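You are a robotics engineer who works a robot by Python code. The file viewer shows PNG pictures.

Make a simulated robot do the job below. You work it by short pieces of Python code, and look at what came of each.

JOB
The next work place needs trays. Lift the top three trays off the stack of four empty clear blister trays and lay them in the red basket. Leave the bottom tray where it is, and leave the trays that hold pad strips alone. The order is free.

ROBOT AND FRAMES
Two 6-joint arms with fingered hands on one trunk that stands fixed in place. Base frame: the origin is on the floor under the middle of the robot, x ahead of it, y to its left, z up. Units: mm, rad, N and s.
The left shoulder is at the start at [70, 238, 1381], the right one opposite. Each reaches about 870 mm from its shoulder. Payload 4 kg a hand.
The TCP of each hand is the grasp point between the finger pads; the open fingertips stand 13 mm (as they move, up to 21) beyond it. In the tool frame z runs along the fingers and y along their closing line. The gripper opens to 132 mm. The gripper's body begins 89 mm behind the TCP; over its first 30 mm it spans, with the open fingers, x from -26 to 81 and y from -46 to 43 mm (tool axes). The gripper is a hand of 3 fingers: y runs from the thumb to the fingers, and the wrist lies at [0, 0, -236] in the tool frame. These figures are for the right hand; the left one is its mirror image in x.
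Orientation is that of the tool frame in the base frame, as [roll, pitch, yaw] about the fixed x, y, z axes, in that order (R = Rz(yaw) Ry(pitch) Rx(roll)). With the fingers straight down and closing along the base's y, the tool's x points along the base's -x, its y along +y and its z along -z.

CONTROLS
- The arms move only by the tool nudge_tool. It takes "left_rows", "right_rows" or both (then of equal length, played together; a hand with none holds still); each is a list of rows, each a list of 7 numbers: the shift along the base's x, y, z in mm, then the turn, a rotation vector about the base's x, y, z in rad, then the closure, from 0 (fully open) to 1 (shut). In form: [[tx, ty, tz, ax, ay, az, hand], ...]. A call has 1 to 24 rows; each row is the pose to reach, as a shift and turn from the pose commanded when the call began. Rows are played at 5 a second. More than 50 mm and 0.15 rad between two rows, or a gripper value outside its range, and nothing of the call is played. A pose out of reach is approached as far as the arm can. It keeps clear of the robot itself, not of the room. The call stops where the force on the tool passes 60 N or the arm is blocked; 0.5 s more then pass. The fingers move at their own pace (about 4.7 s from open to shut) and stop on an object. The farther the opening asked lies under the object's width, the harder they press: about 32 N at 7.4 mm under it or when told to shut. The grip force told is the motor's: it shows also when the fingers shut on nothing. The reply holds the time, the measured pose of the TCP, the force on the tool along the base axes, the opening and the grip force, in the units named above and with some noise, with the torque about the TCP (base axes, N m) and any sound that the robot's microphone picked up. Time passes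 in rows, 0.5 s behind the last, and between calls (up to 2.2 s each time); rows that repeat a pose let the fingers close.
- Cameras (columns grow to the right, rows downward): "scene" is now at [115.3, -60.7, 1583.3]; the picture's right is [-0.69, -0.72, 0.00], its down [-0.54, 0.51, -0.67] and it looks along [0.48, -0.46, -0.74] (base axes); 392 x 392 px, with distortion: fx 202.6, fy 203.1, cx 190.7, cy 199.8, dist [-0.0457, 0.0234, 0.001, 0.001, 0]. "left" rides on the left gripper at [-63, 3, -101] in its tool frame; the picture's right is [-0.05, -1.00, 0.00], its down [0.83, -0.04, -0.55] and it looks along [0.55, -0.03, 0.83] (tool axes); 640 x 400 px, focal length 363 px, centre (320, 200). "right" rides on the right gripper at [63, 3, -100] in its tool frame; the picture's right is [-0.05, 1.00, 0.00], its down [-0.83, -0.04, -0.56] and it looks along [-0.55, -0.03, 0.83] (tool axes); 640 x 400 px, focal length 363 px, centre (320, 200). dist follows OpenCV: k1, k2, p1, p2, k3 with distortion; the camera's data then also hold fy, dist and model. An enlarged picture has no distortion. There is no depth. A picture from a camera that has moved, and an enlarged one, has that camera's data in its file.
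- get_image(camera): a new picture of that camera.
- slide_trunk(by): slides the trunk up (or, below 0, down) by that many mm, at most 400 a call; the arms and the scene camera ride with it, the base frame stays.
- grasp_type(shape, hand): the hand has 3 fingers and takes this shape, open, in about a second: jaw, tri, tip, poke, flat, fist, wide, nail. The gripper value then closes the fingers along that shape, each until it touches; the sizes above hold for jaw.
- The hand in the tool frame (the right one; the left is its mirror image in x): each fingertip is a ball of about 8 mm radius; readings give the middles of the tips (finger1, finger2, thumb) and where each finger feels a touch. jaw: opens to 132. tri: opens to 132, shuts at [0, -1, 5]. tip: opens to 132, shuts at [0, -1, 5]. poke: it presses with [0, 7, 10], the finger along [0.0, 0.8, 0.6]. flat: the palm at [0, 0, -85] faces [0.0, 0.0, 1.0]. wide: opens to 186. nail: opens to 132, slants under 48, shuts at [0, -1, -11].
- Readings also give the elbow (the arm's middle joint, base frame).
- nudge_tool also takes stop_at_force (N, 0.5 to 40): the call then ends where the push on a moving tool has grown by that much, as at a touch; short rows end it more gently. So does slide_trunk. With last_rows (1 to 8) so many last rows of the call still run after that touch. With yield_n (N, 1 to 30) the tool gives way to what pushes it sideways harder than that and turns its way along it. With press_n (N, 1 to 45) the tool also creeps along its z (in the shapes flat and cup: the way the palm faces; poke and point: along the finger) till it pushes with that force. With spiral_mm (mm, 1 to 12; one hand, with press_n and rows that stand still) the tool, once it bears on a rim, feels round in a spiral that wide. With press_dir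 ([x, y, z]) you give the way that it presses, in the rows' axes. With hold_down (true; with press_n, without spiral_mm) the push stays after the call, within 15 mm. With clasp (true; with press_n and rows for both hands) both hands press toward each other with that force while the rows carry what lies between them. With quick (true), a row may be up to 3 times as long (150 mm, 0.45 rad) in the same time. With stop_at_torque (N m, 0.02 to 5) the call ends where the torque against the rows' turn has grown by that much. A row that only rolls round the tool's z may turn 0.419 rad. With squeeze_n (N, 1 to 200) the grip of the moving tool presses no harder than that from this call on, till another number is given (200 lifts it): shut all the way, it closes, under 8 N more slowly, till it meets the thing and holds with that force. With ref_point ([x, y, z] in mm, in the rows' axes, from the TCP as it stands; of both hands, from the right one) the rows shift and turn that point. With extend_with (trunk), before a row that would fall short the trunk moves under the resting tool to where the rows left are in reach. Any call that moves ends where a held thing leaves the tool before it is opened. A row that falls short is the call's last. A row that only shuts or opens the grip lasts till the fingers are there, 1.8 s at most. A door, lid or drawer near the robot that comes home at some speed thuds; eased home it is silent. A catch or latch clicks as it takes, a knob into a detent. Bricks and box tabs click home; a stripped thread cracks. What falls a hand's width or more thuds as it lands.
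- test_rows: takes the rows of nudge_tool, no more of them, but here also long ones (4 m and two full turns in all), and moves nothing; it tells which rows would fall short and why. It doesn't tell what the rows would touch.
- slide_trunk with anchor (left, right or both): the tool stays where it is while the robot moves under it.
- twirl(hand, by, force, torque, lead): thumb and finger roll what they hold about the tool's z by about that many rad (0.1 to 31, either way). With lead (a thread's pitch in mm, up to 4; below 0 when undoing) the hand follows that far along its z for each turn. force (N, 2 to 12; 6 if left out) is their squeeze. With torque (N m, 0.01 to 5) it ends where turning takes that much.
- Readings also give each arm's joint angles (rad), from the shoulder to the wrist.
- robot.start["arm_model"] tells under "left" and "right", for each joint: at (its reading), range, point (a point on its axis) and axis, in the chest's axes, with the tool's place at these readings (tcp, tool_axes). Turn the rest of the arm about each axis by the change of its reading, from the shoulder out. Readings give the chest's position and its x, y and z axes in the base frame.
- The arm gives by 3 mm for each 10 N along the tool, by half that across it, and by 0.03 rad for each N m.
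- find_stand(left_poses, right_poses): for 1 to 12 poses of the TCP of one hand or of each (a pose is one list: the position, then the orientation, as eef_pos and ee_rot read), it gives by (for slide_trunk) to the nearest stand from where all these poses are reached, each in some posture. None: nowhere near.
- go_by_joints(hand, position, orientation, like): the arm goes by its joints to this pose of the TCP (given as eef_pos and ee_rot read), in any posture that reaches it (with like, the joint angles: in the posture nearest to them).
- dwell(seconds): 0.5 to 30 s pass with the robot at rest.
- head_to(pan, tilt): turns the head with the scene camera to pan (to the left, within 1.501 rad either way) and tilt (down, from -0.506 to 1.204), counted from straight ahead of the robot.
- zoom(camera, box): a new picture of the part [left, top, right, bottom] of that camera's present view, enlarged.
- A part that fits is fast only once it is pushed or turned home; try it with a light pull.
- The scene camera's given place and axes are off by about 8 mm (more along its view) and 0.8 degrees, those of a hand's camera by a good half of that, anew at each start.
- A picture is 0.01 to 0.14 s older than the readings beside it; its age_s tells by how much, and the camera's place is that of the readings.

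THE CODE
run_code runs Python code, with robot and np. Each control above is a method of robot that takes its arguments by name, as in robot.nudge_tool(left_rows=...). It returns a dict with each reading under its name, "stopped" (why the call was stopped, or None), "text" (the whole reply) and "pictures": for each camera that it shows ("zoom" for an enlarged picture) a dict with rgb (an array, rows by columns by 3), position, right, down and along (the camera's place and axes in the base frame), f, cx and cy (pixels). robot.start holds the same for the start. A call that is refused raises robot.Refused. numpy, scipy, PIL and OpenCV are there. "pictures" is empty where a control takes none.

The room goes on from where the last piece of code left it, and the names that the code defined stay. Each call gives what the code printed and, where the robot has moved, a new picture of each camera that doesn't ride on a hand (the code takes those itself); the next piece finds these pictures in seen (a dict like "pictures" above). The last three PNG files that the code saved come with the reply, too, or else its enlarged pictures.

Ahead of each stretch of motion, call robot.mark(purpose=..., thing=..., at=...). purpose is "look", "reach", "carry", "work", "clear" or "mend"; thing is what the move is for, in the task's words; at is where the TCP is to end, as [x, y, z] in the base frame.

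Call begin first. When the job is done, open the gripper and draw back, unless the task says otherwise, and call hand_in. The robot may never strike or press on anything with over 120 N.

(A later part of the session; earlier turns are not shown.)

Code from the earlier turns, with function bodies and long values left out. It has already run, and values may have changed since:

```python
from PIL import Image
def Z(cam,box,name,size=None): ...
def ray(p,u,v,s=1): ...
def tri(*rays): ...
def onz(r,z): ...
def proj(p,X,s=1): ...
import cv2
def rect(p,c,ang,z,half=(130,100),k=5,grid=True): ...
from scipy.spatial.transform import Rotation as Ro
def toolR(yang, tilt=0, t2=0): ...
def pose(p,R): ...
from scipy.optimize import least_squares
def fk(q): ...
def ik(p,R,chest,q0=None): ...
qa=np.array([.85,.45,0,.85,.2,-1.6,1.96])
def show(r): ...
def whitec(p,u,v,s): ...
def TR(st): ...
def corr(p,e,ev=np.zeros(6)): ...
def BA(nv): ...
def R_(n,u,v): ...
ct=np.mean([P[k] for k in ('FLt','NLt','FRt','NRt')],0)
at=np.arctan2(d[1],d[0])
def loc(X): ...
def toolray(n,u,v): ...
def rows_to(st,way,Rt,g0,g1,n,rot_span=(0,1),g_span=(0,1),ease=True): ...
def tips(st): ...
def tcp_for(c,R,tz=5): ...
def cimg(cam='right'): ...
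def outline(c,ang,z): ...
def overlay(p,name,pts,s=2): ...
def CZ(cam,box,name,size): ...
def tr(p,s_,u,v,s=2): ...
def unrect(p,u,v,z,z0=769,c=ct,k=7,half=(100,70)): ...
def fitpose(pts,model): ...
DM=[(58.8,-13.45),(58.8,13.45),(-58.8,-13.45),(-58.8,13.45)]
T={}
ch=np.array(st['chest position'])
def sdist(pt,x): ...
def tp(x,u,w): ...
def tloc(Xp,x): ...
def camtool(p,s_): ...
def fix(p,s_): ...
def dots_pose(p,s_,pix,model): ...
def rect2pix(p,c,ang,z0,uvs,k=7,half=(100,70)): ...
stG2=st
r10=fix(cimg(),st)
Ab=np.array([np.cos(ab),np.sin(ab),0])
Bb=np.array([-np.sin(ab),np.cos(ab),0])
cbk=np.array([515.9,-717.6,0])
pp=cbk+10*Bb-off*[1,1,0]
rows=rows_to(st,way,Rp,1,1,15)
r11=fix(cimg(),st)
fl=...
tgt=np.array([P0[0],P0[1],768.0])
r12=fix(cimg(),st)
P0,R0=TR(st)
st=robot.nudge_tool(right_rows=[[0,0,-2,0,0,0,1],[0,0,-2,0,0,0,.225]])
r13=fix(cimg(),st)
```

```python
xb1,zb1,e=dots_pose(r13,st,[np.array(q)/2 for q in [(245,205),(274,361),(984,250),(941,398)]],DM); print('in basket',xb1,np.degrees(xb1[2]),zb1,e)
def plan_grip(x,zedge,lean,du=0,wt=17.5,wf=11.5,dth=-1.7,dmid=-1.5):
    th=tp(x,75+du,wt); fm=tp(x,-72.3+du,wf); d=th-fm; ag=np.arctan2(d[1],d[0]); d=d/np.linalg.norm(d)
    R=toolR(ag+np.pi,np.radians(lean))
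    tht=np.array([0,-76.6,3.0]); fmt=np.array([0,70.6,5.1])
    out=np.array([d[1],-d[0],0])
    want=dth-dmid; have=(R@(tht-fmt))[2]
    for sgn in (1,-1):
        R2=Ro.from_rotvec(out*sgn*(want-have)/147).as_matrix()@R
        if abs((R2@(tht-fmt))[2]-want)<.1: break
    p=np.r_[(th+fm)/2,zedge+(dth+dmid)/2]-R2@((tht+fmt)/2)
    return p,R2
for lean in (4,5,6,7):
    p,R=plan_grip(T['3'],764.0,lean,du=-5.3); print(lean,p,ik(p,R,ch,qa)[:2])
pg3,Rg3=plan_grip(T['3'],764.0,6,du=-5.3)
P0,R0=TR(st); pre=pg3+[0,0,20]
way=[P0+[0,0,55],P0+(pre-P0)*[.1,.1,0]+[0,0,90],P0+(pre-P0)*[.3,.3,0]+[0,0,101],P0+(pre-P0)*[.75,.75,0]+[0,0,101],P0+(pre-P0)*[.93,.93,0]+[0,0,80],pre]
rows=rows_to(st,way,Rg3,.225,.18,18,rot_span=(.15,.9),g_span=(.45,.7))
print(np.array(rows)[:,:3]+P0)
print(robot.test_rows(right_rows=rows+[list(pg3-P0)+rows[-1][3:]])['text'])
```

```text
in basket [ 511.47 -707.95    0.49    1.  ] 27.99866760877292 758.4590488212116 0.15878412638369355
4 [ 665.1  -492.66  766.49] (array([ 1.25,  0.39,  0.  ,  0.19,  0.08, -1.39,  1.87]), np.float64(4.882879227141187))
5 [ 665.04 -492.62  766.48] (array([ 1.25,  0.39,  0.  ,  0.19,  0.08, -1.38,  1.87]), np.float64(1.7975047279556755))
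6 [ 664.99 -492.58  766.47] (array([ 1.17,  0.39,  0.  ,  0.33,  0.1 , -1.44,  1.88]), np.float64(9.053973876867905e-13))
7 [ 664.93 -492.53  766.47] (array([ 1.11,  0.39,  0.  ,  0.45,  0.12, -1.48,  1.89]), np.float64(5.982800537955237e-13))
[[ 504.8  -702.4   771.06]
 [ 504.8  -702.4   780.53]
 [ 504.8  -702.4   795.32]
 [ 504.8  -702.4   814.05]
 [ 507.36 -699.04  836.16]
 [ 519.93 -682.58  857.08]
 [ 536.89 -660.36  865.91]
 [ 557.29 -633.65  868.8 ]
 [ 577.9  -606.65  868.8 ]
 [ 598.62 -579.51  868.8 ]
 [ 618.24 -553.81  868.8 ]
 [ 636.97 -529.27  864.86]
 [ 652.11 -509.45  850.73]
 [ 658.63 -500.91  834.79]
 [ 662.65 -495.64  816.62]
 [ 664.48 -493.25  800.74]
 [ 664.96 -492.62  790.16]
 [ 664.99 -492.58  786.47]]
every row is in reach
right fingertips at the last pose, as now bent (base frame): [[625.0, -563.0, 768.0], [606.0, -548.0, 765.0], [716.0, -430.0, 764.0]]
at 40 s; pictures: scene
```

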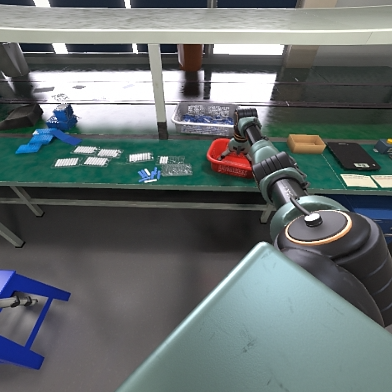

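```python
pg3,Rg3=plan_grip(T['3'],764.0,6.5,du=-5.3); pre=pg3+[0,0,20]
def back_rows(st,pre,R,g0,g1):
    P0,R0=TR(st); f=lambda k,z: np.r_[(P0+(pre-P0)*k)[:2],z]
    return rows_to(st,[f(0,826),f(.1,860),f(.3,870),f(.75,870),f(.93,848),pre],R,g0,g1,18,rot_span=(.15,.9),g_span=(.45,.7))
robot.mark(purpose='reach',thing='second empty blister tray',at=[float(v) for v in pg3])
st=robot.nudge_tool(right_rows=back_rows(st,pre,Rg3,.225,.185)); show(st)
r14=fix(cimg(),st)
Image.fromarray(rect(r14,ct,at,763,half=(100,70),k=7)).save('b.png')
```

```text
None
time_s: 43.6
right_eef_pos: [665.2, -492.8, 786.9]
right_ee_rot: [3.121, -0.107, -0.679]
right_force: [0.2, -0.5, -1.0]
right_ft_torque: [-0.01, 0.01, 0.0]
right_gripper_width: 149.5
right_finger_force: 0.0
right_shape: wide
right_fingertips: [[12.2, 83.3, -0.5], [-12.4, 83.8, -0.1], [0.1, -83.4, -1.5]]
right_joint angles: [1.117, 0.394, 0.0, 0.506, 0.117, -1.553, 1.906]
right_elbow: [348.3, -362.9, 1026.8]
right joints allow a turn about the tool's z of: [1.047, -4.887]
chest position: [3.0, -0.7, 1129.7]
at 44 s; pictures: scene, b.png
```

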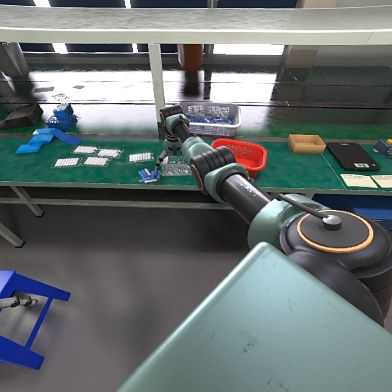

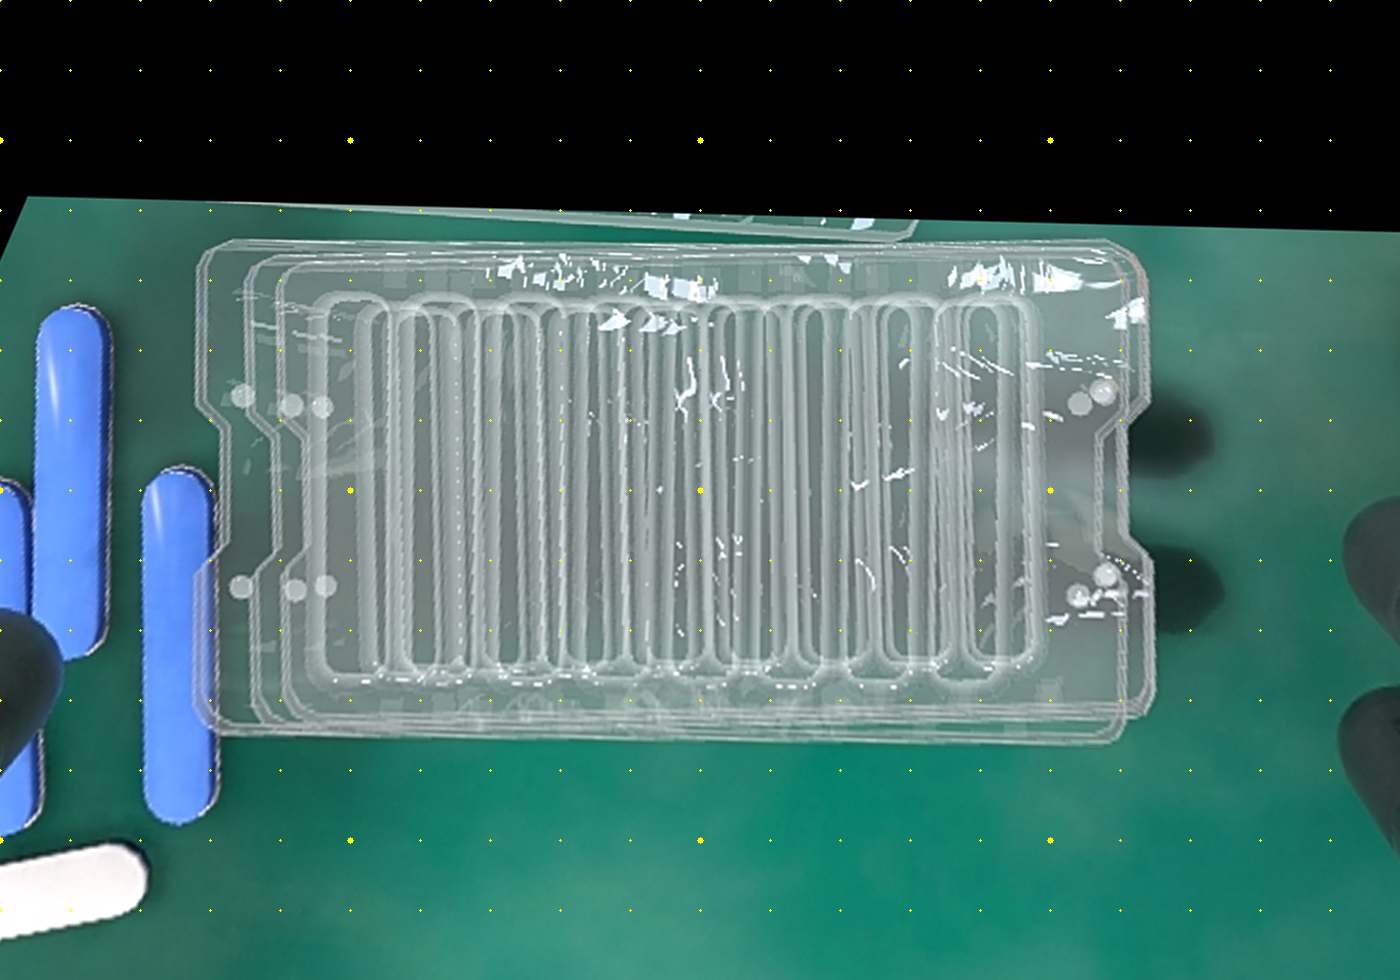

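```python
x3,z3_,e=dots_pose(r14,st,rect2pix(r14,ct,at,763,[(243,396),(241,587),(1080,404),(1078,595)]),DM); print(loc(np.r_[x3[:2],z3_]),np.degrees(x3[2]),e)
x2,z2_,e=dots_pose(r14,st,rect2pix(r14,ct,at,763,[(292,405),(295,590),(1104,391),(1107,576)]),DM); print(loc(np.r_[x2[:2],z2_]),np.degrees(x2[2]),e)
print([tloc(t,x3)-[0,0,z3_-1.1] for t in tips(st)])
pg3,Rg3=plan_grip(x3,z3_-1.1,6.5,du=-4.3,dth=-1.5,dmid=-1.4)
P0,R0=TR(st); print(pg3-P0,np.degrees(Ro.from_matrix(Rg3@R0.T).as_rotvec()))
print('open at grip',[tloc(pg3+R0@t,x3)-[0,0,z3_-1.1] for t in np.array(st['right_fingertips'])])
print('closed',[tloc(pg3+R0@t,x3)-[0,0,z3_-1.1] for t in np.array([[12,69.5,5.4],[-12,72,4.8],[0,-76.6,3]])])
```

```text
[  5.53   0.19 765.13] 49.07074125340546 0.03311846960752973
[  0.09   0.56 761.2 ] 50.60580185955131 0.05281585834438829
[array([-88.13,  -0.75,  26.37]), array([-89.5 ,  23.63,  23.36]), array([78.04, 16.9 , 22.66])]
[ -0.95   0.06 -20.25] [ 0.02 -0.49  0.44]
open at grip [array([-88.71,   0.01,   6.12]), array([-90.08,  24.39,   3.11]), array([77.46, 17.66,  2.41])]
closed [array([-75.02,   0.03,  -0.05]), array([-78.35,  23.86,  -1.96]), array([70.59, 17.05, -1.93])]
at 44 s; pictures: none, as the robot has not moved
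```

```python
robot.mark(purpose='reach',thing='second empty blister tray',at=[float(v) for v in pg3])
st=robot.nudge_tool(right_rows=rows_to(st,[pg3+[0,0,.2]],None,.168,.168,4,ease=False),stop_at_force=3); show(st)
r15=fix(cimg(),st)
Image.fromarray(rect(r15,x3[:2],x3[2],z3_,half=(100,70),k=7)).save('b.png')
def refine(p,s_,x,z,model,k=7,half=(100,70)):
    im=rect(p,x[:2],x[2],z,half=half,k=k,grid=False)[...,0].astype('f4')
    im=np.minimum(im,np.percentile(im,96))
    yy,xx=np.mgrid[-15:16,-15:16]; t=(np.hypot(xx,yy)<=11).astype('f4'); t=cv2.GaussianBlur(t,(0,0),1)
    sc=cv2.matchTemplate(im,t,cv2.TM_CCOEFF_NORMED); uv=[]
    for u,w in model:
        cx=int((half[0]-u)*k)-15; cy=int((half[1]+w)*k)-15; s=sc[cy-18:cy+19,cx-18:cx+19]
        j,i=np.unravel_index(s.argmax(),s.shape); uv.append((cx-18+i+15,cy-18+j+15))
    return uv,dots_pose(p,s_,rect2pix(p,x[:2],x[2],z,uv),model)
uv,(x3b,z3b,e)=refine(r15,st,x3,z3_,DM); print(uv,z3b,e)
P0,R0=TR(st)
print('closed',[tloc(P0+R0@t,x3b)-[0,0,z3b-1.1] for t in np.array([[12,69.5,5.4],[-12,72,4.8],[0,-76.6,3]])])
```

```text
None
time_s: 45.5
right_eef_pos: [663.9, -492.3, 767.0]
right_ee_rot: [3.121, -0.107, -0.679]
right_force: [0.3, 0.3, -0.4]
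right_ft_torque: [0.02, 0.0, -0.01]
right_gripper_width: 153.5
right_finger_force: 0.0
right_shape: wide
right_fingertips: [[12.1, 85.2, -1.7], [-12.0, 84.4, -2.5], [0.1, -87.9, -2.4]]
right_joint angles: [1.103, 0.391, 0.0, 0.469, 0.119, -1.503, 1.904]
right_elbow: [347.8, -359.0, 1022.6]
right joints allow a turn about the tool's z of: [1.047, -4.887]
chest position: [3.0, -0.8, 1129.7]
[(np.int64(282), np.int64(393)), (np.int64(283), np.int64(581)), (np.int64(1104), np.int64(393)), (np.int64(1105), np.int64(581))] 764.9750426998498 0.06238060565692649
closed [array([-75.86,   0.98,   0.46]), array([-79.18,  24.81,  -1.45]), array([69.75, 17.96, -1.43])]
at 45 s; pictures: scene, b.png
```

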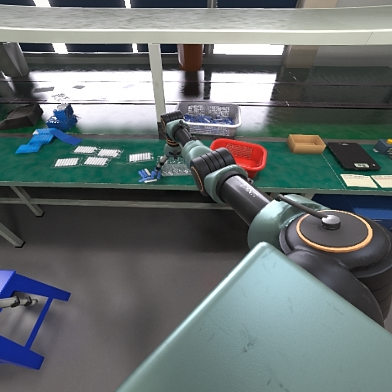

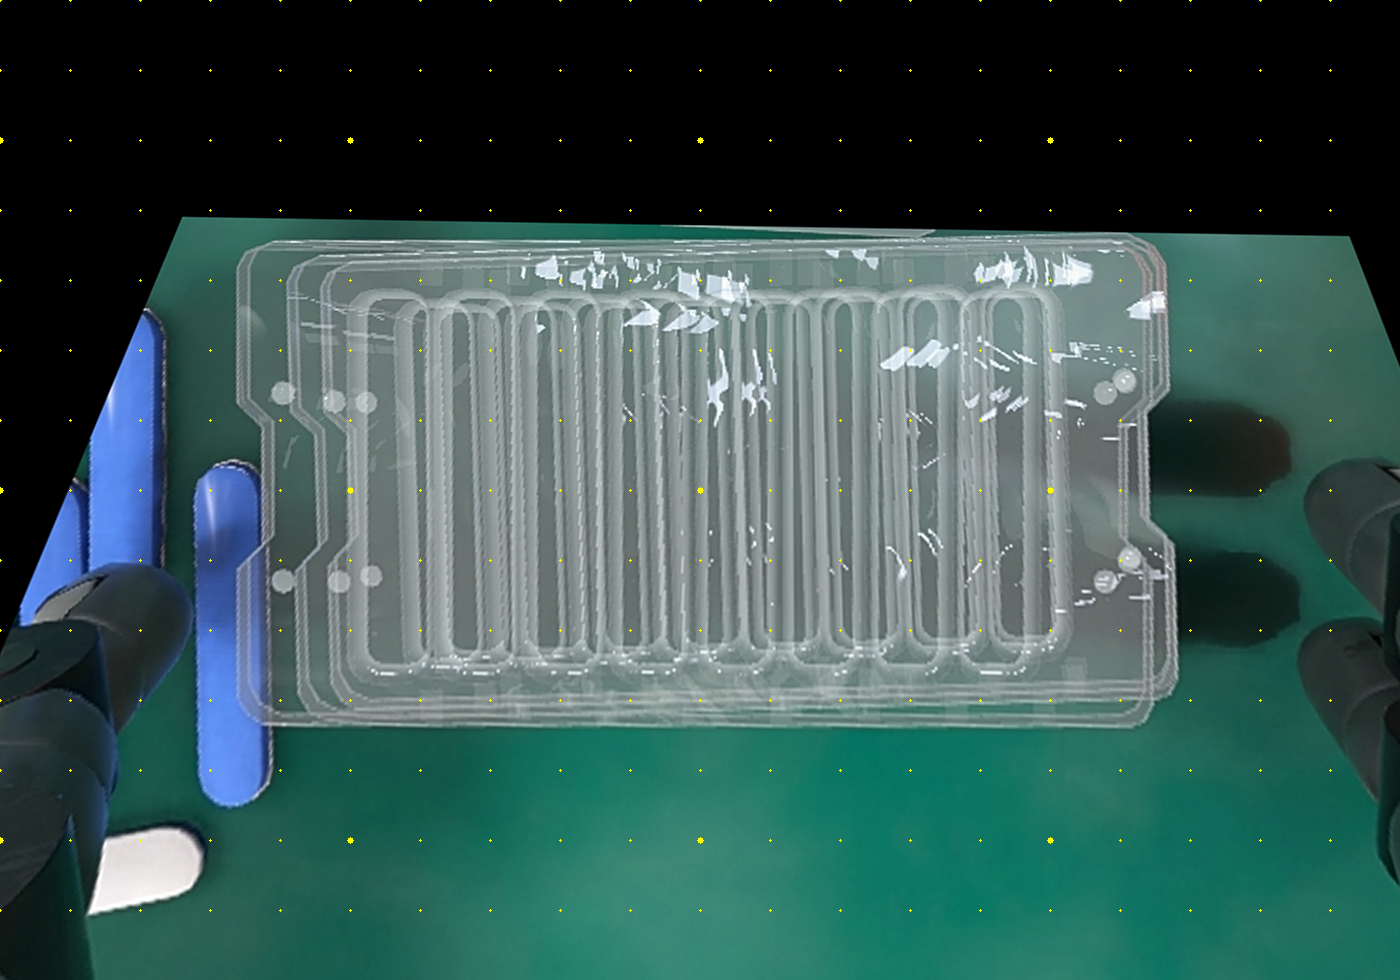

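```python
st=robot.nudge_tool(right_rows=[[0,0,0,0,0,0,1]],squeeze_n=4); show(st)
print([tloc(t,x3b)-[0,0,z3b-1.1] for t in tips(st)])
r16=fix(cimg(),st)
Image.fromarray(rect(r16,x3[:2],x3[2],z3_,half=(100,70),k=7)).save('b.png')
s12=Z('scene',[152,145,202,195],'s12.png',3)
```

```text
None
time_s: 47.4
right_eef_pos: [664.7, -493.4, 767.0]
right_ee_rot: [3.123, -0.107, -0.68]
right_force: [0.2, 1.2, 0.6]
right_mean force: [-0.01, -0.26, 0.18]
right_ft_torque: [0.06, 0.02, 0.0]
right_gripper_width: 128.1
right_finger_force: 4.5
right_shape: wide
right_fingertips: [[12.1, 70.1, 5.6], [-12.6, 73.8, 5.5], [0.7, -74.0, 4.3]]
right_touch: [[11.7, 64.1, 4.2], [-12.0, 67.5, 3.2], [-0.3, -67.3, 3.1]]
right_joint angles: [1.105, 0.391, 0.0, 0.468, 0.12, -1.503, 1.904]
right_elbow: [347.8, -359.0, 1022.6]
right joints allow a turn about the tool's z of: [1.047, -4.887]
chest position: [2.8, -0.7, 1129.7]
[array([-76.77,  -0.43,   0.15]), array([-81.3 ,  24.  ,  -2.32]), array([66.86, 15.66, -2.44])]
at 47 s; pictures: scene, b.png, s12.png
```

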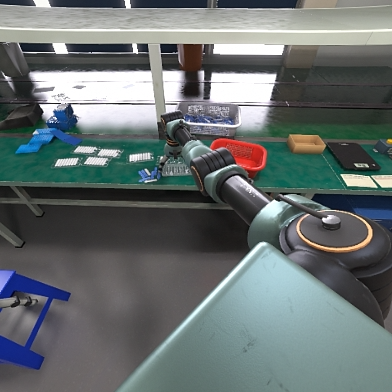

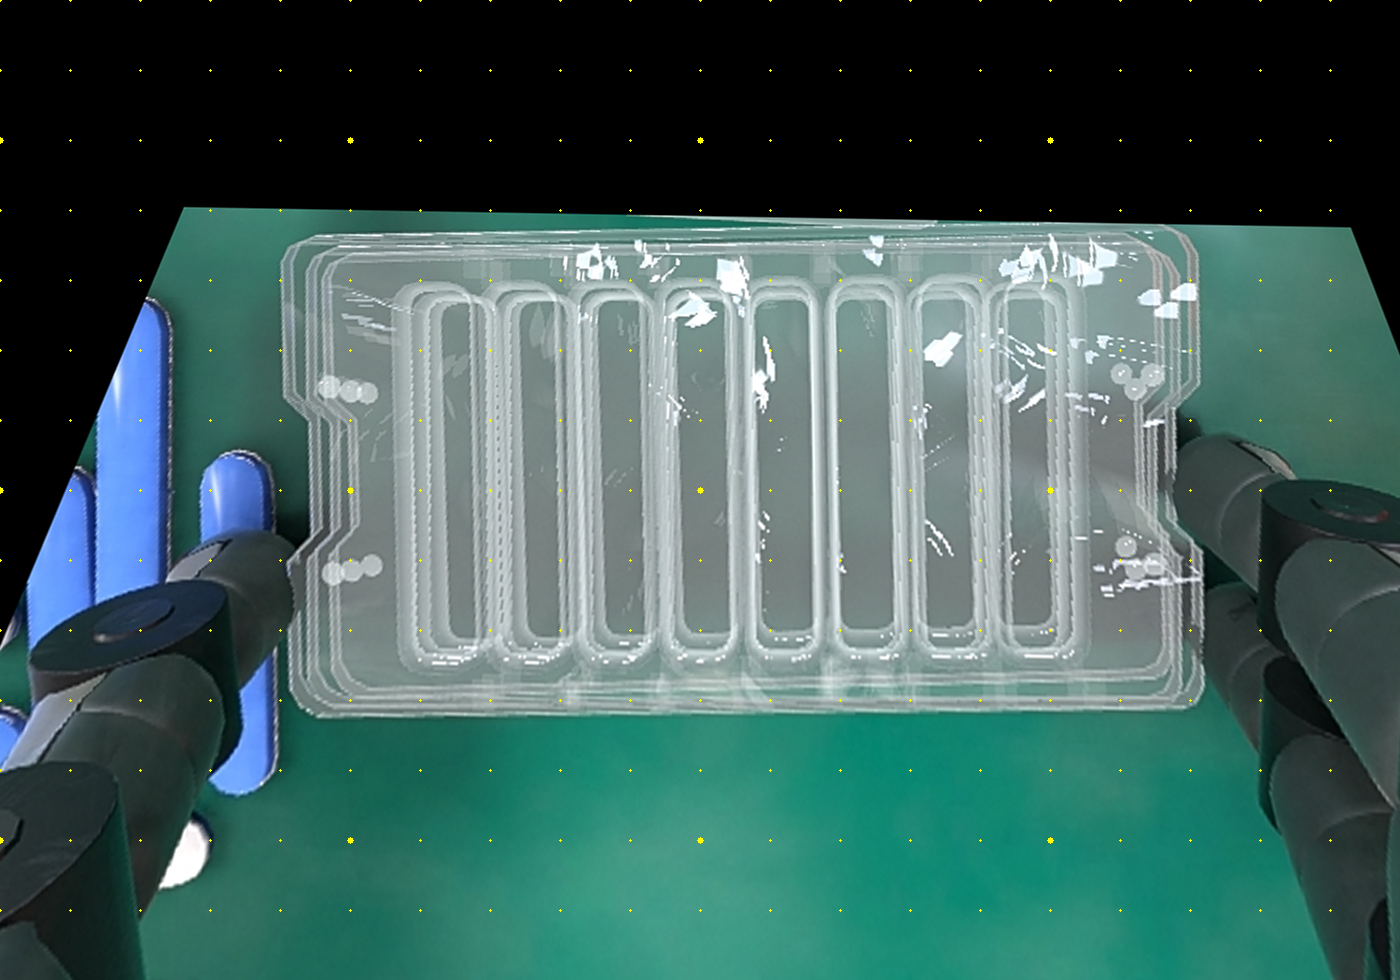

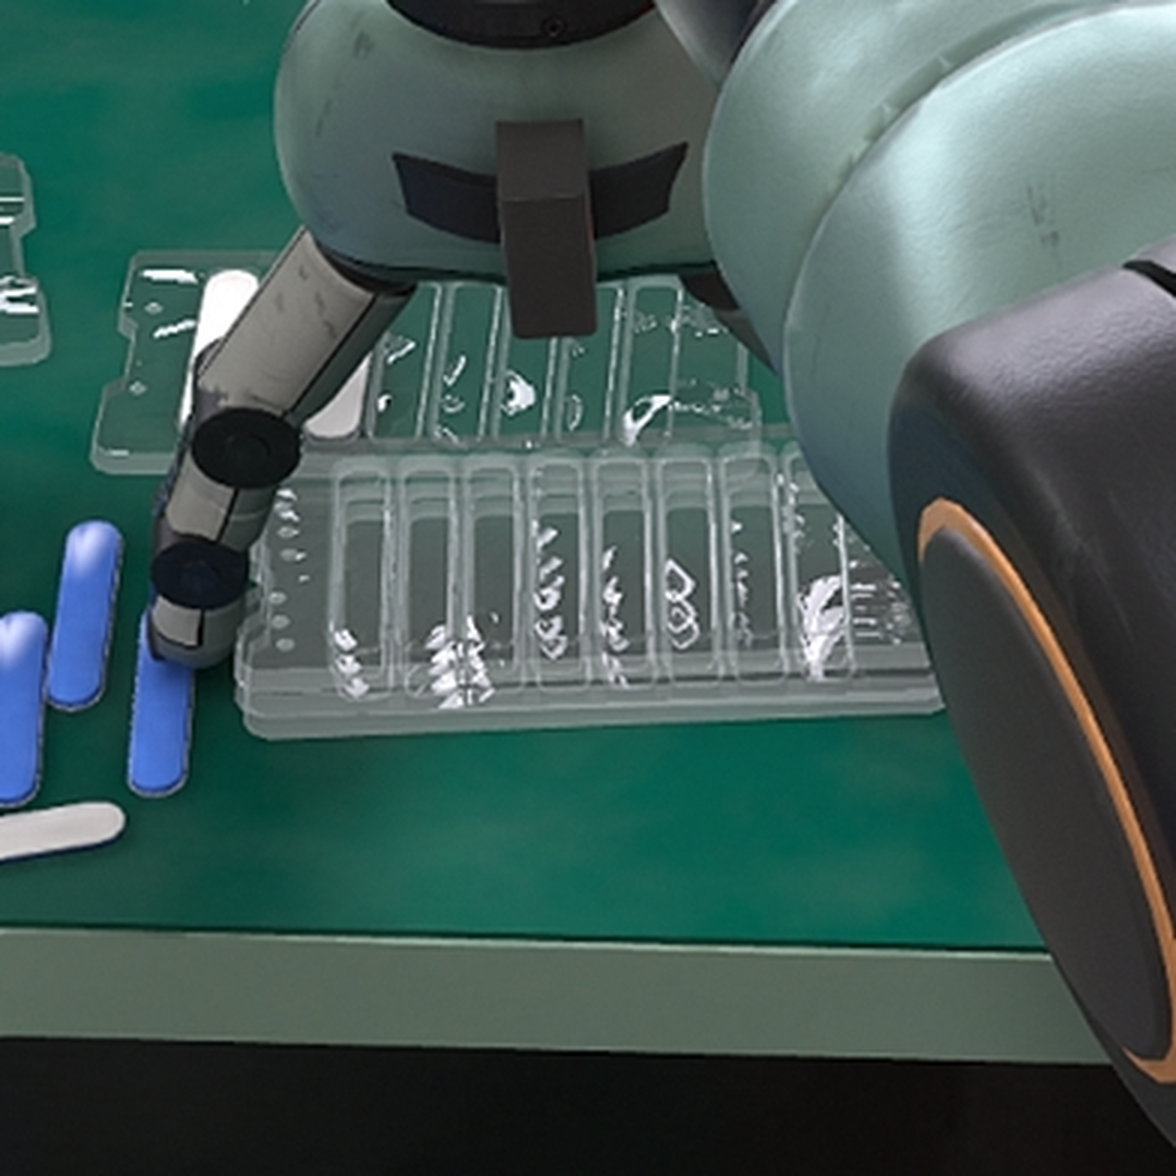

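```python
robot.mark(purpose='carry',thing='second empty blister tray',at=[505,-695,770])
st=robot.nudge_tool(right_rows=[[0,0,z,0,0,0,1] for z in (2,5,10,17)]); show(st)
r17=fix(cimg(),st); st17=st
Image.fromarray(rect(r17,x3[:2],x3[2],z3_+17,half=(100,70),k=7)).save('b.png')
s13=Z('scene',[152,145,202,195],'s13.png',3)
```

```text
None
time_s: 48.9
right_eef_pos: [663.6, -493.3, 783.3]
right_ee_rot: [3.123, -0.109, -0.678]
right_force: [0.2, 0.2, -0.2]
right_ft_torque: [0.03, 0.03, -0.05]
right_gripper_width: 128.7
right_finger_force: 4.7
right_shape: wide
right_fingertips: [[12.4, 69.1, 4.7], [-12.4, 73.3, 4.0], [0.6, -75.2, 3.4]]
right_touch: [[12.6, 62.9, 5.5], [-10.9, 66.0, 3.1], [-0.3, -68.2, 3.3]]
right_joint angles: [1.096, 0.4, 0.0, 0.536, 0.126, -1.564, 1.908]
right_elbow: [347.1, -363.7, 1021.4]
right joints allow a turn about the tool's z of: [1.047, -4.887]
chest position: [3.0, -0.8, 1129.7]
at 49 s; pictures: scene, b.png, s13.png
```

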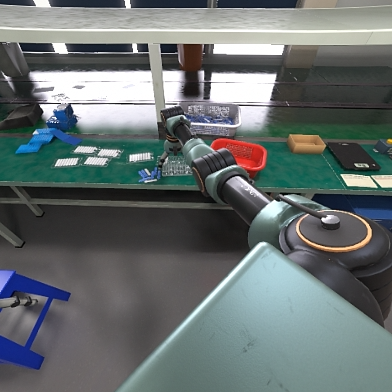

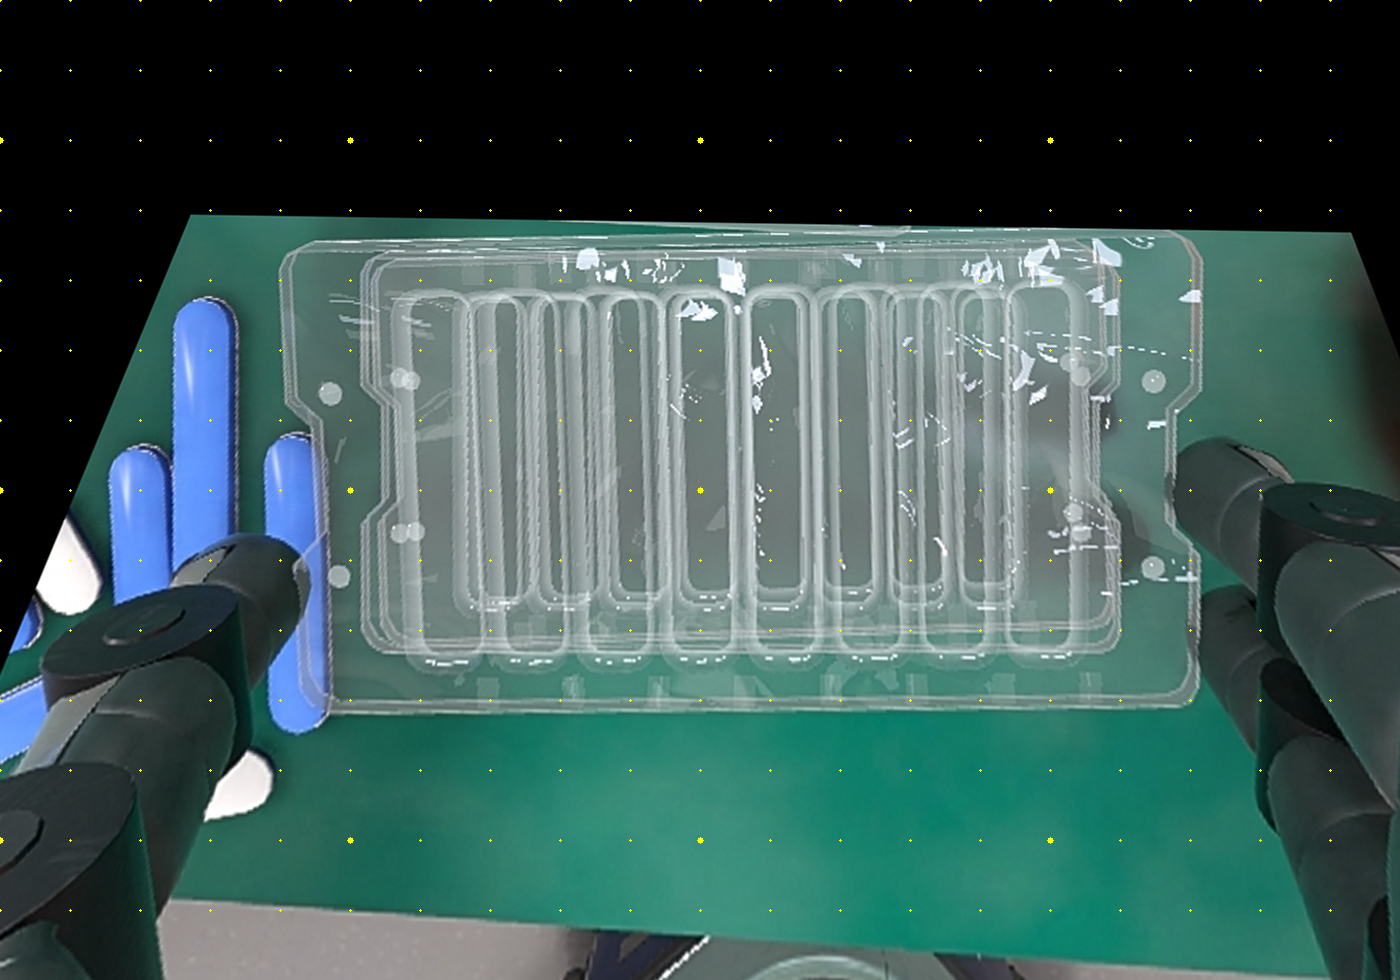

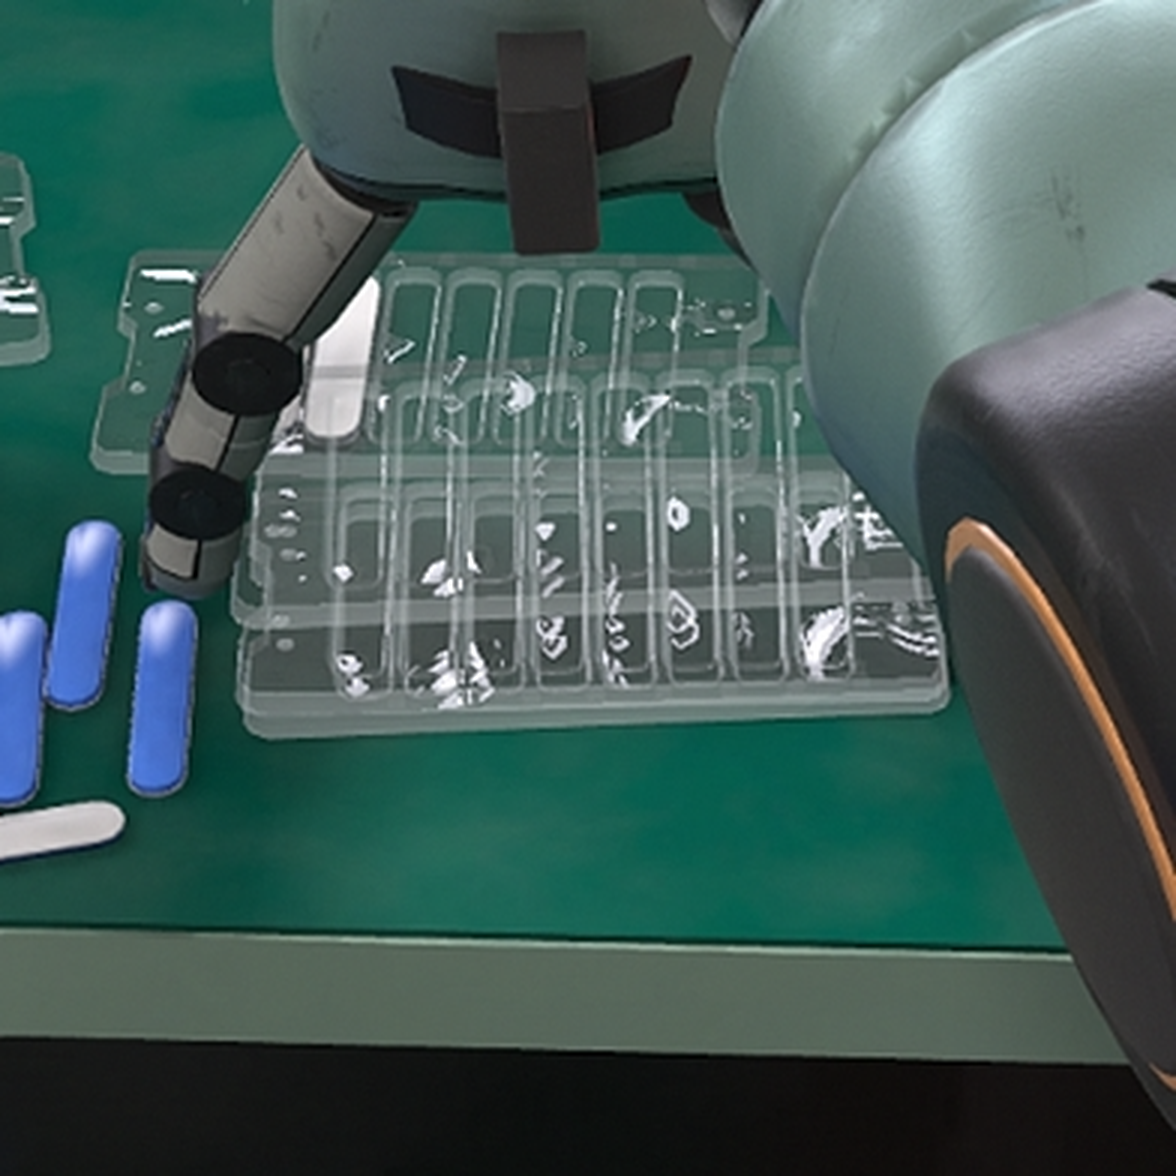

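```python
xh,zh,e=dots_pose(r17,st,rect2pix(r17,x3[:2],x3[2],z3_+17,[(330,393),(339,577),(1154,381),(1153,567)]),DM); print('held',xh,np.degrees(xh[2]),zh,e)
x2,z2_,e=dots_pose(r17,st,rect2pix(r17,x3[:2],x3[2],z3_+17,[(399,377),(400,533),(1080,377),(1081,532)]),DM); print('2',loc(np.r_[x2[:2],z2_]),np.degrees(x2[2]),e)
x1,z1_,e=dots_pose(r17,st,rect2pix(r17,x3[:2],x3[2],z3_+17,[(411,381),(416,531),(1070,362),(1074,512)]),DM); print('1',loc(np.r_[x1[:2],z1_]),np.degrees(x1[2]),e)
def pnp(p,pix,x,z):
    M=np.c_[np.array(DM),np.zeros(4)]
    f=lambda q: np.concatenate([proj(p,q[:3]+Ro.from_euler('xyz',q[3:]).apply(m))-uv for m,uv in zip(M,pix)])
    s=least_squares(f,[x[0],x[1],z,0,0,x[2]]); return s.x,np.abs(s.fun).max()
hp,e=pnp(r17,rect2pix(r17,x3[:2],x3[2],z3_+17,[(330,393),(339,577),(1154,381),(1153,567)]),xh,zh); print(hp[:3],np.degrees(hp[3:]),e)
r18=fix(cimg(),st)
uv,(xh2,zh2,e)=refine(r18,st,xh,zh,DM); print(uv)
hp2,e=pnp(r18,rect2pix(r18,xh[:2],xh[2],zh,uv),xh,zh); print(hp2[:3],np.degrees(hp2[3:]),e)
overlay(r18,'a.png',[])
```

```text
held [ 676.2  -503.6     0.87    1.  ] 49.86328753258662 781.5263082564495 0.5119688117974306
2 [  0.27   1.4  759.71] 49.129010281484895 0.10488425611629282
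1 [ -0.14   1.15 755.32] 50.72671457040297 0.08562220520479968
[ 676.43 -503.28  781.64] [-2.69  0.69 50.06] 0.27832998667665265
[(np.int64(285), np.int64(398)), (np.int64(291), np.int64(581)), (np.int64(1113), np.int64(397)), (np.int64(1110), np.int64(584))]
[ 676.6  -503.04  781.6 ] [-2.68  1.16 50.16] 0.1901691725300907
at 49 s; pictures: a.png
```

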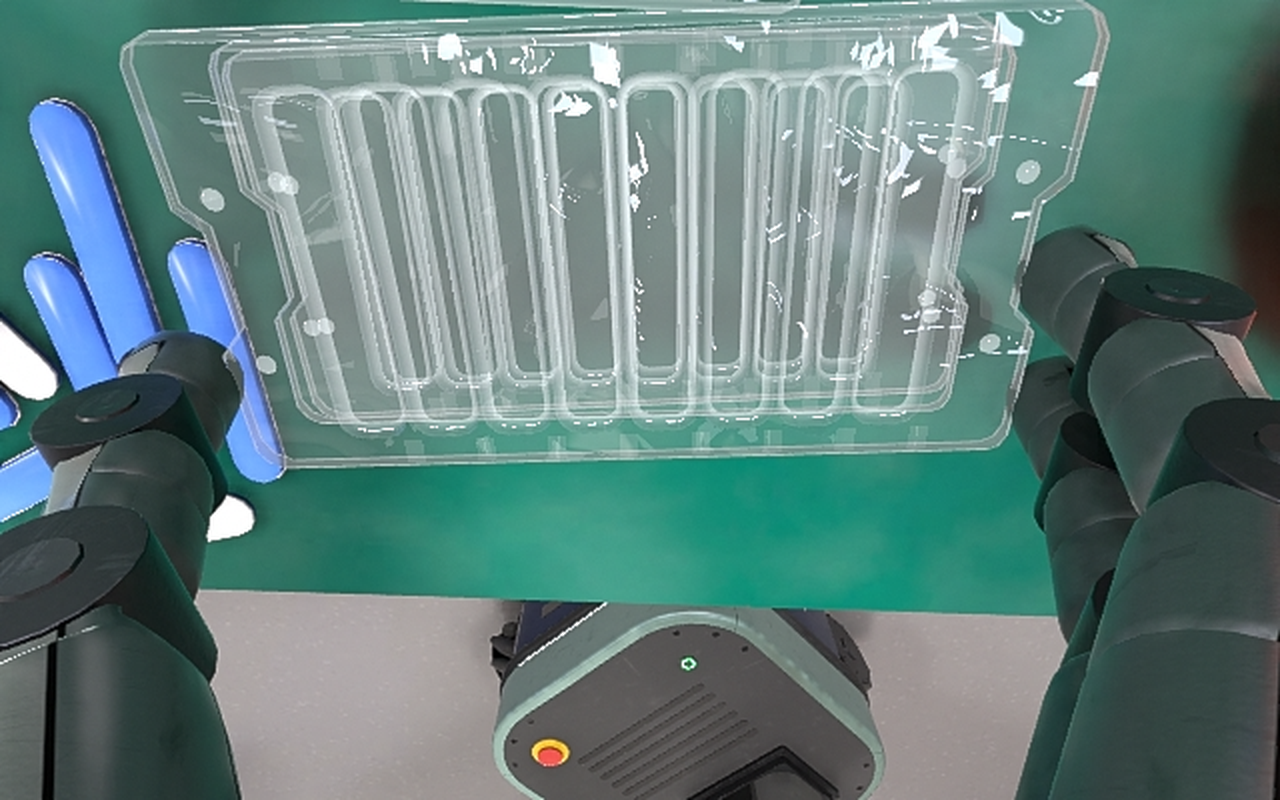

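```python
def carry(st,xh,zh,xt,ztcp,thing):
    P0,R0=TR(st)
    Rz=Ro.from_rotvec([0,0,xt[2]-xh[2]]).as_matrix(); Rp=Rz@R0
    off=Rz@(np.r_[xh[:2],zh]-P0)
    pp=np.r_[xt[:2]-off[:2],ztcp]
    f=lambda k,z: np.r_[(P0+(pp-P0)*k)[:2],z]
    rows=rows_to(st,[f(.02,822),f(.09,851),f(.28,872),f(.72,872),f(.92,858),f(1,822),f(1,ztcp+14)],Rp,1,1,20,rot_span=(.1,.8))
    t=robot.test_rows(right_rows=rows)['text']; assert t.startswith('every row'),t
    robot.mark(purpose='carry',thing=thing,at=[float(v) for v in pp])
    st=robot.nudge_tool(right_rows=rows)
    if st['stopped']: return st,pp
    print(st['right_eef_pos'],pp)
    st=robot.nudge_tool(right_rows=[[0,0,-z,0,0,0,1] for z in (5,10,14)],stop_at_force=2.5)
    return st,pp
st,pp=carry(st,xh,zh,xb1,768,'second empty blister tray'); show(st); print(tips(st))
r19=fix(cimg(),st); overlay(r19,'a.png',[np.r_[tp(xb1,*m),zb1] for m in DM])
```

```text
[504.0, -692.6, 781.9] [ 503.61 -693.7   768.  ]
None
time_s: 55.0
right_eef_pos: [504.6, -691.2, 768.2]
right_ee_rot: [3.125, -0.113, -1.054]
right_force: [0.2, -0.9, 0.0]
right_ft_torque: [0.02, -0.02, 0.0]
right_gripper_width: 126.0
right_finger_force: 4.2
right_shape: wide
right_fingertips: [[12.4, 69.1, 4.7], [-12.4, 73.3, 4.0], [0.0, -74.8, 3.1]]
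right_touch: [[11.7, 63.2, 4.1], [-11.6, 65.8, 2.1], [-0.3, -68.4, 1.9]]
right_joint angles: [0.757, 0.845, 0.0, 0.742, 0.511, -1.585, 2.033]
right_elbow: [238.8, -479.2, 995.1]
right joints allow a turn about the tool's z of: [0.873, -4.887]
chest position: [2.8, -1.6, 1130.7]
[[ 450.75 -736.44  766.07]
 [ 434.89 -717.01  764.04]
 [ 569.82 -654.7   763.89]]
at 55 s; pictures: scene, a.png
```

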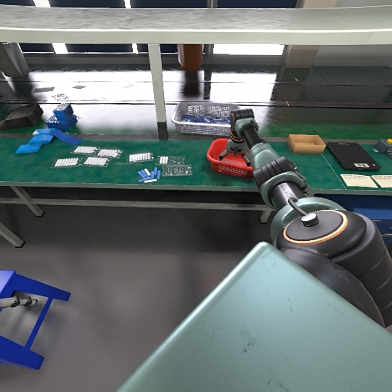

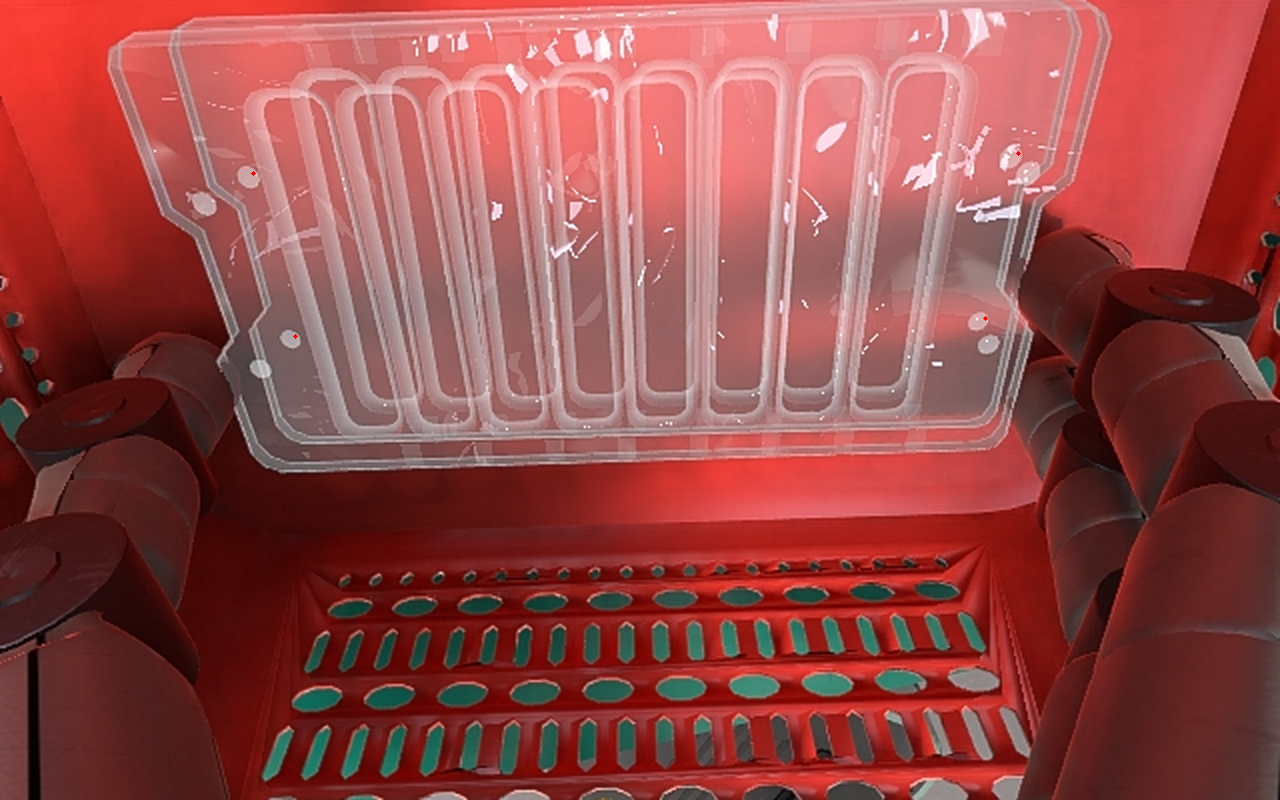

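```python
robot.mark(purpose='clear',thing='second empty blister tray',at=[float(v) for v in TR(st)[0]])
st=robot.nudge_tool(right_rows=[[0,0,-.5,0,0,0,.225]]); show(st)
r20=fix(cimg(),st); overlay(r20,'a.png',[])
ch=np.array(st['chest position'])
for dz in (0,-60,-85,-110):
  for lean in (2,3,4,5,6):
    p,R=plan_grip(x2,759.6,lean,du=0,wt=19,wf=12.5,dth=1.8,dmid=.8); q,e,el=ik(p,R,ch+[0,0,dz],qa); print(dz,lean,q,round(e,1))
```

```text
None
time_s: 56.4
right_eef_pos: [505.8, -690.8, 767.5]
right_ee_rot: [3.125, -0.115, -1.054]
right_force: [-0.2, 0.2, 0.6]
right_ft_torque: [-0.02, 0.0, 0.04]
right_gripper_width: 138.4
right_finger_force: 0.0
right_shape: wide
right_fingertips: [[12.3, 79.1, 1.7], [-12.3, 79.3, 1.3], [-0.4, -81.8, 0.7]]
right_joint angles: [0.756, 0.843, 0.0, 0.744, 0.511, -1.585, 2.037]
right_elbow: [238.3, -477.5, 994.5]
right joints allow a turn about the tool's z of: [0.873, -4.887]
chest position: [2.7, -1.6, 1130.7]
0 2 [ 1.25  0.39  0.    0.19  0.11 -1.41  1.85] 8.9
0 3 [ 1.25  0.39  0.    0.19  0.1  -1.4   1.86] 5.8
0 4 [ 1.25  0.39  0.    0.19  0.09 -1.39  1.86] 2.7
0 5 [ 1.2   0.39  0.    0.26  0.1  -1.41  1.87] 0.0
0 6 [ 1.12  0.39  0.    0.42  0.13 -1.47  1.89] 0.0
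-60 2 [ 1.35  0.4   0.    0.19  0.07 -1.52  1.85] 1.5
-60 3 [ 1.26  0.4   0.    0.35  0.1  -1.59  1.86] 0.0
-60 4 [ 1.2   0.4   0.    0.46  0.12 -1.63  1.88] 0.0
-60 5 [ 1.15  0.41  0.    0.54  0.13 -1.65  1.89] 0.0
-60 6 [ 1.12  0.41  0.    0.61  0.14 -1.66  1.9 ] 0.0
-85 2 [ 1.36  0.4   0.    0.25  0.07 -1.6   1.85] 0.0
-85 3 [ 1.26  0.41  0.    0.42  0.1  -1.66  1.87] 0.0
-85 4 [ 1.21  0.41  0.    0.51  0.11 -1.69  1.88] 0.0
-85 5 [ 1.18  0.41  0.    0.58  0.12 -1.71  1.89] 0.0
-85 6 [ 1.14  0.41  0.    0.64  0.13 -1.72  1.89] 0.0
-110 2 [ 1.36  0.4   0.    0.33  0.07 -1.67  1.85] 0.0
-110 3 [ 1.29  0.41  0.    0.45  0.09 -1.72  1.86] 0.0
-110 4 [ 1.24  0.41  0.    0.54  0.1  -1.74  1.87] 0.0
-110 5 [ 1.21  0.41  0.    0.6   0.11 -1.76  1.88] 0.0
-110 6 [ 1.18  0.41  0.    0.66  0.12 -1.77  1.89] 0.0
at 56 s; pictures: scene, a.png
```

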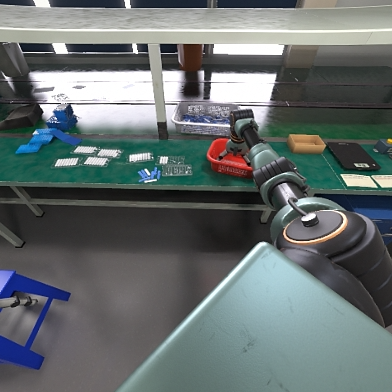

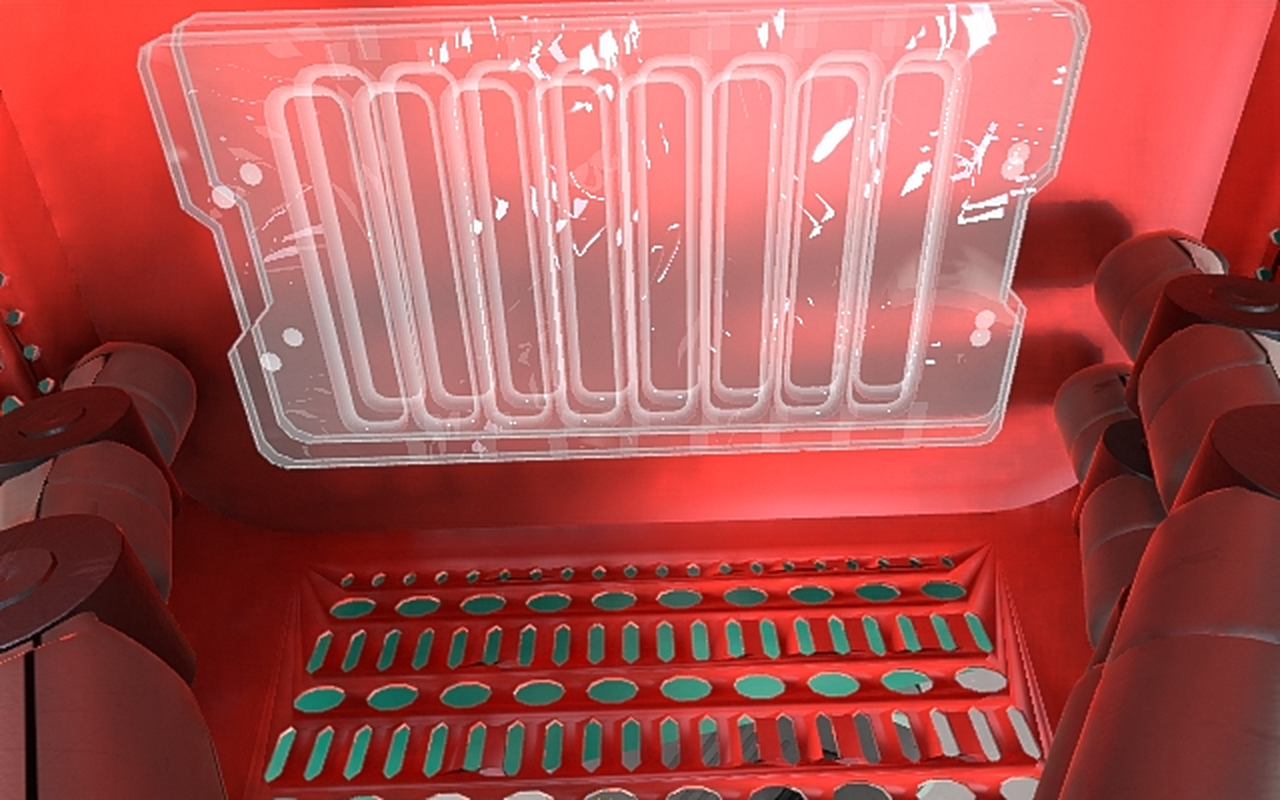

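```python
xb2,zb2,e=dots_pose(r20,st,[np.array(q)/2 for q in [(223,196),(271,362),(1013,168),(980,337)]],DM); print('in basket',xb2,np.degrees(xb2[2]),zb2,e)
kw=dict(du=-.8,wt=19,wf=12,dth=1.7,dmid=.7)
pg4,Rg4=plan_grip(x2,759.6,3.2,**kw); print(pg4)
P0,R0=TR(st); pre=pg4+[0,0,18+85]; f=lambda k,z: np.r_[(P0+(pre-P0)*k)[:2],z]
rows=rows_to(st,[f(0,826),f(.1,860),f(.3,870),f(.7,870),pre],Rg4,.225,.225,15,rot_span=(.2,1))
t=robot.test_rows(right_rows=rows)['text']; assert t.startswith('every row'),t
robot.mark(purpose='reach',thing='third empty blister tray',at=[float(v) for v in pg4])
st=robot.nudge_tool(right_rows=rows); show(st)
assert not st['stopped'] and np.linalg.norm(TR(st)[0]-pre)<5
st=robot.slide_trunk(by=-85); show(st)
r21=fix(cimg(),st)
Image.fromarray(rect(r21,x2[:2],x2[2],760.7,half=(100,70),k=7)).save('b.png')
```

```text
in basket [ 514.18 -704.56    0.5     1.  ] 28.52476873348995 762.7188884045909 0.08994704569408896
[ 661.62 -492.86  764.87]
None
time_s: 59.9
right_eef_pos: [661.0, -495.2, 869.4]
right_ee_rot: [3.128, -0.05, -0.669]
right_force: [-0.2, 1.1, -0.5]
right_ft_torque: [0.03, 0.04, 0.03]
right_gripper_width: 138.4
right_finger_force: 0.1
right_shape: wide
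right_fingertips: [[12.3, 79.1, 1.7], [-12.3, 79.3, 1.3], [-0.4, -81.8, 0.7]]
right_joint angles: [1.255, 0.417, 0.0, 0.51, 0.103, -1.742, 1.864]
right_elbow: [355.4, -369.2, 1067.2]
right joints allow a turn about the tool's z of: [1.047, -4.712]
chest position: [3.7, -0.9, 1132.3]
None
time_s: 61.5
right_eef_pos: [661.1, -495.9, 784.8]
right_ee_rot: [3.129, -0.053, -0.669]
right_force: [0.2, 0.5, -0.2]
right_ft_torque: [-0.01, 0.01, -0.03]
right_gripper_width: 138.4
right_finger_force: 0.1
right_shape: wide
right_fingertips: [[12.3, 79.1, 1.7], [-12.3, 79.3, 1.3], [-0.4, -81.8, 0.7]]
right_joint angles: [1.262, 0.417, 0.0, 0.503, 0.101, -1.737, 1.864]
right_elbow: [360.3, -369.4, 986.2]
chest position: [3.2, -1.6, 1045.1]
at 61 s; pictures: scene, b.png
```

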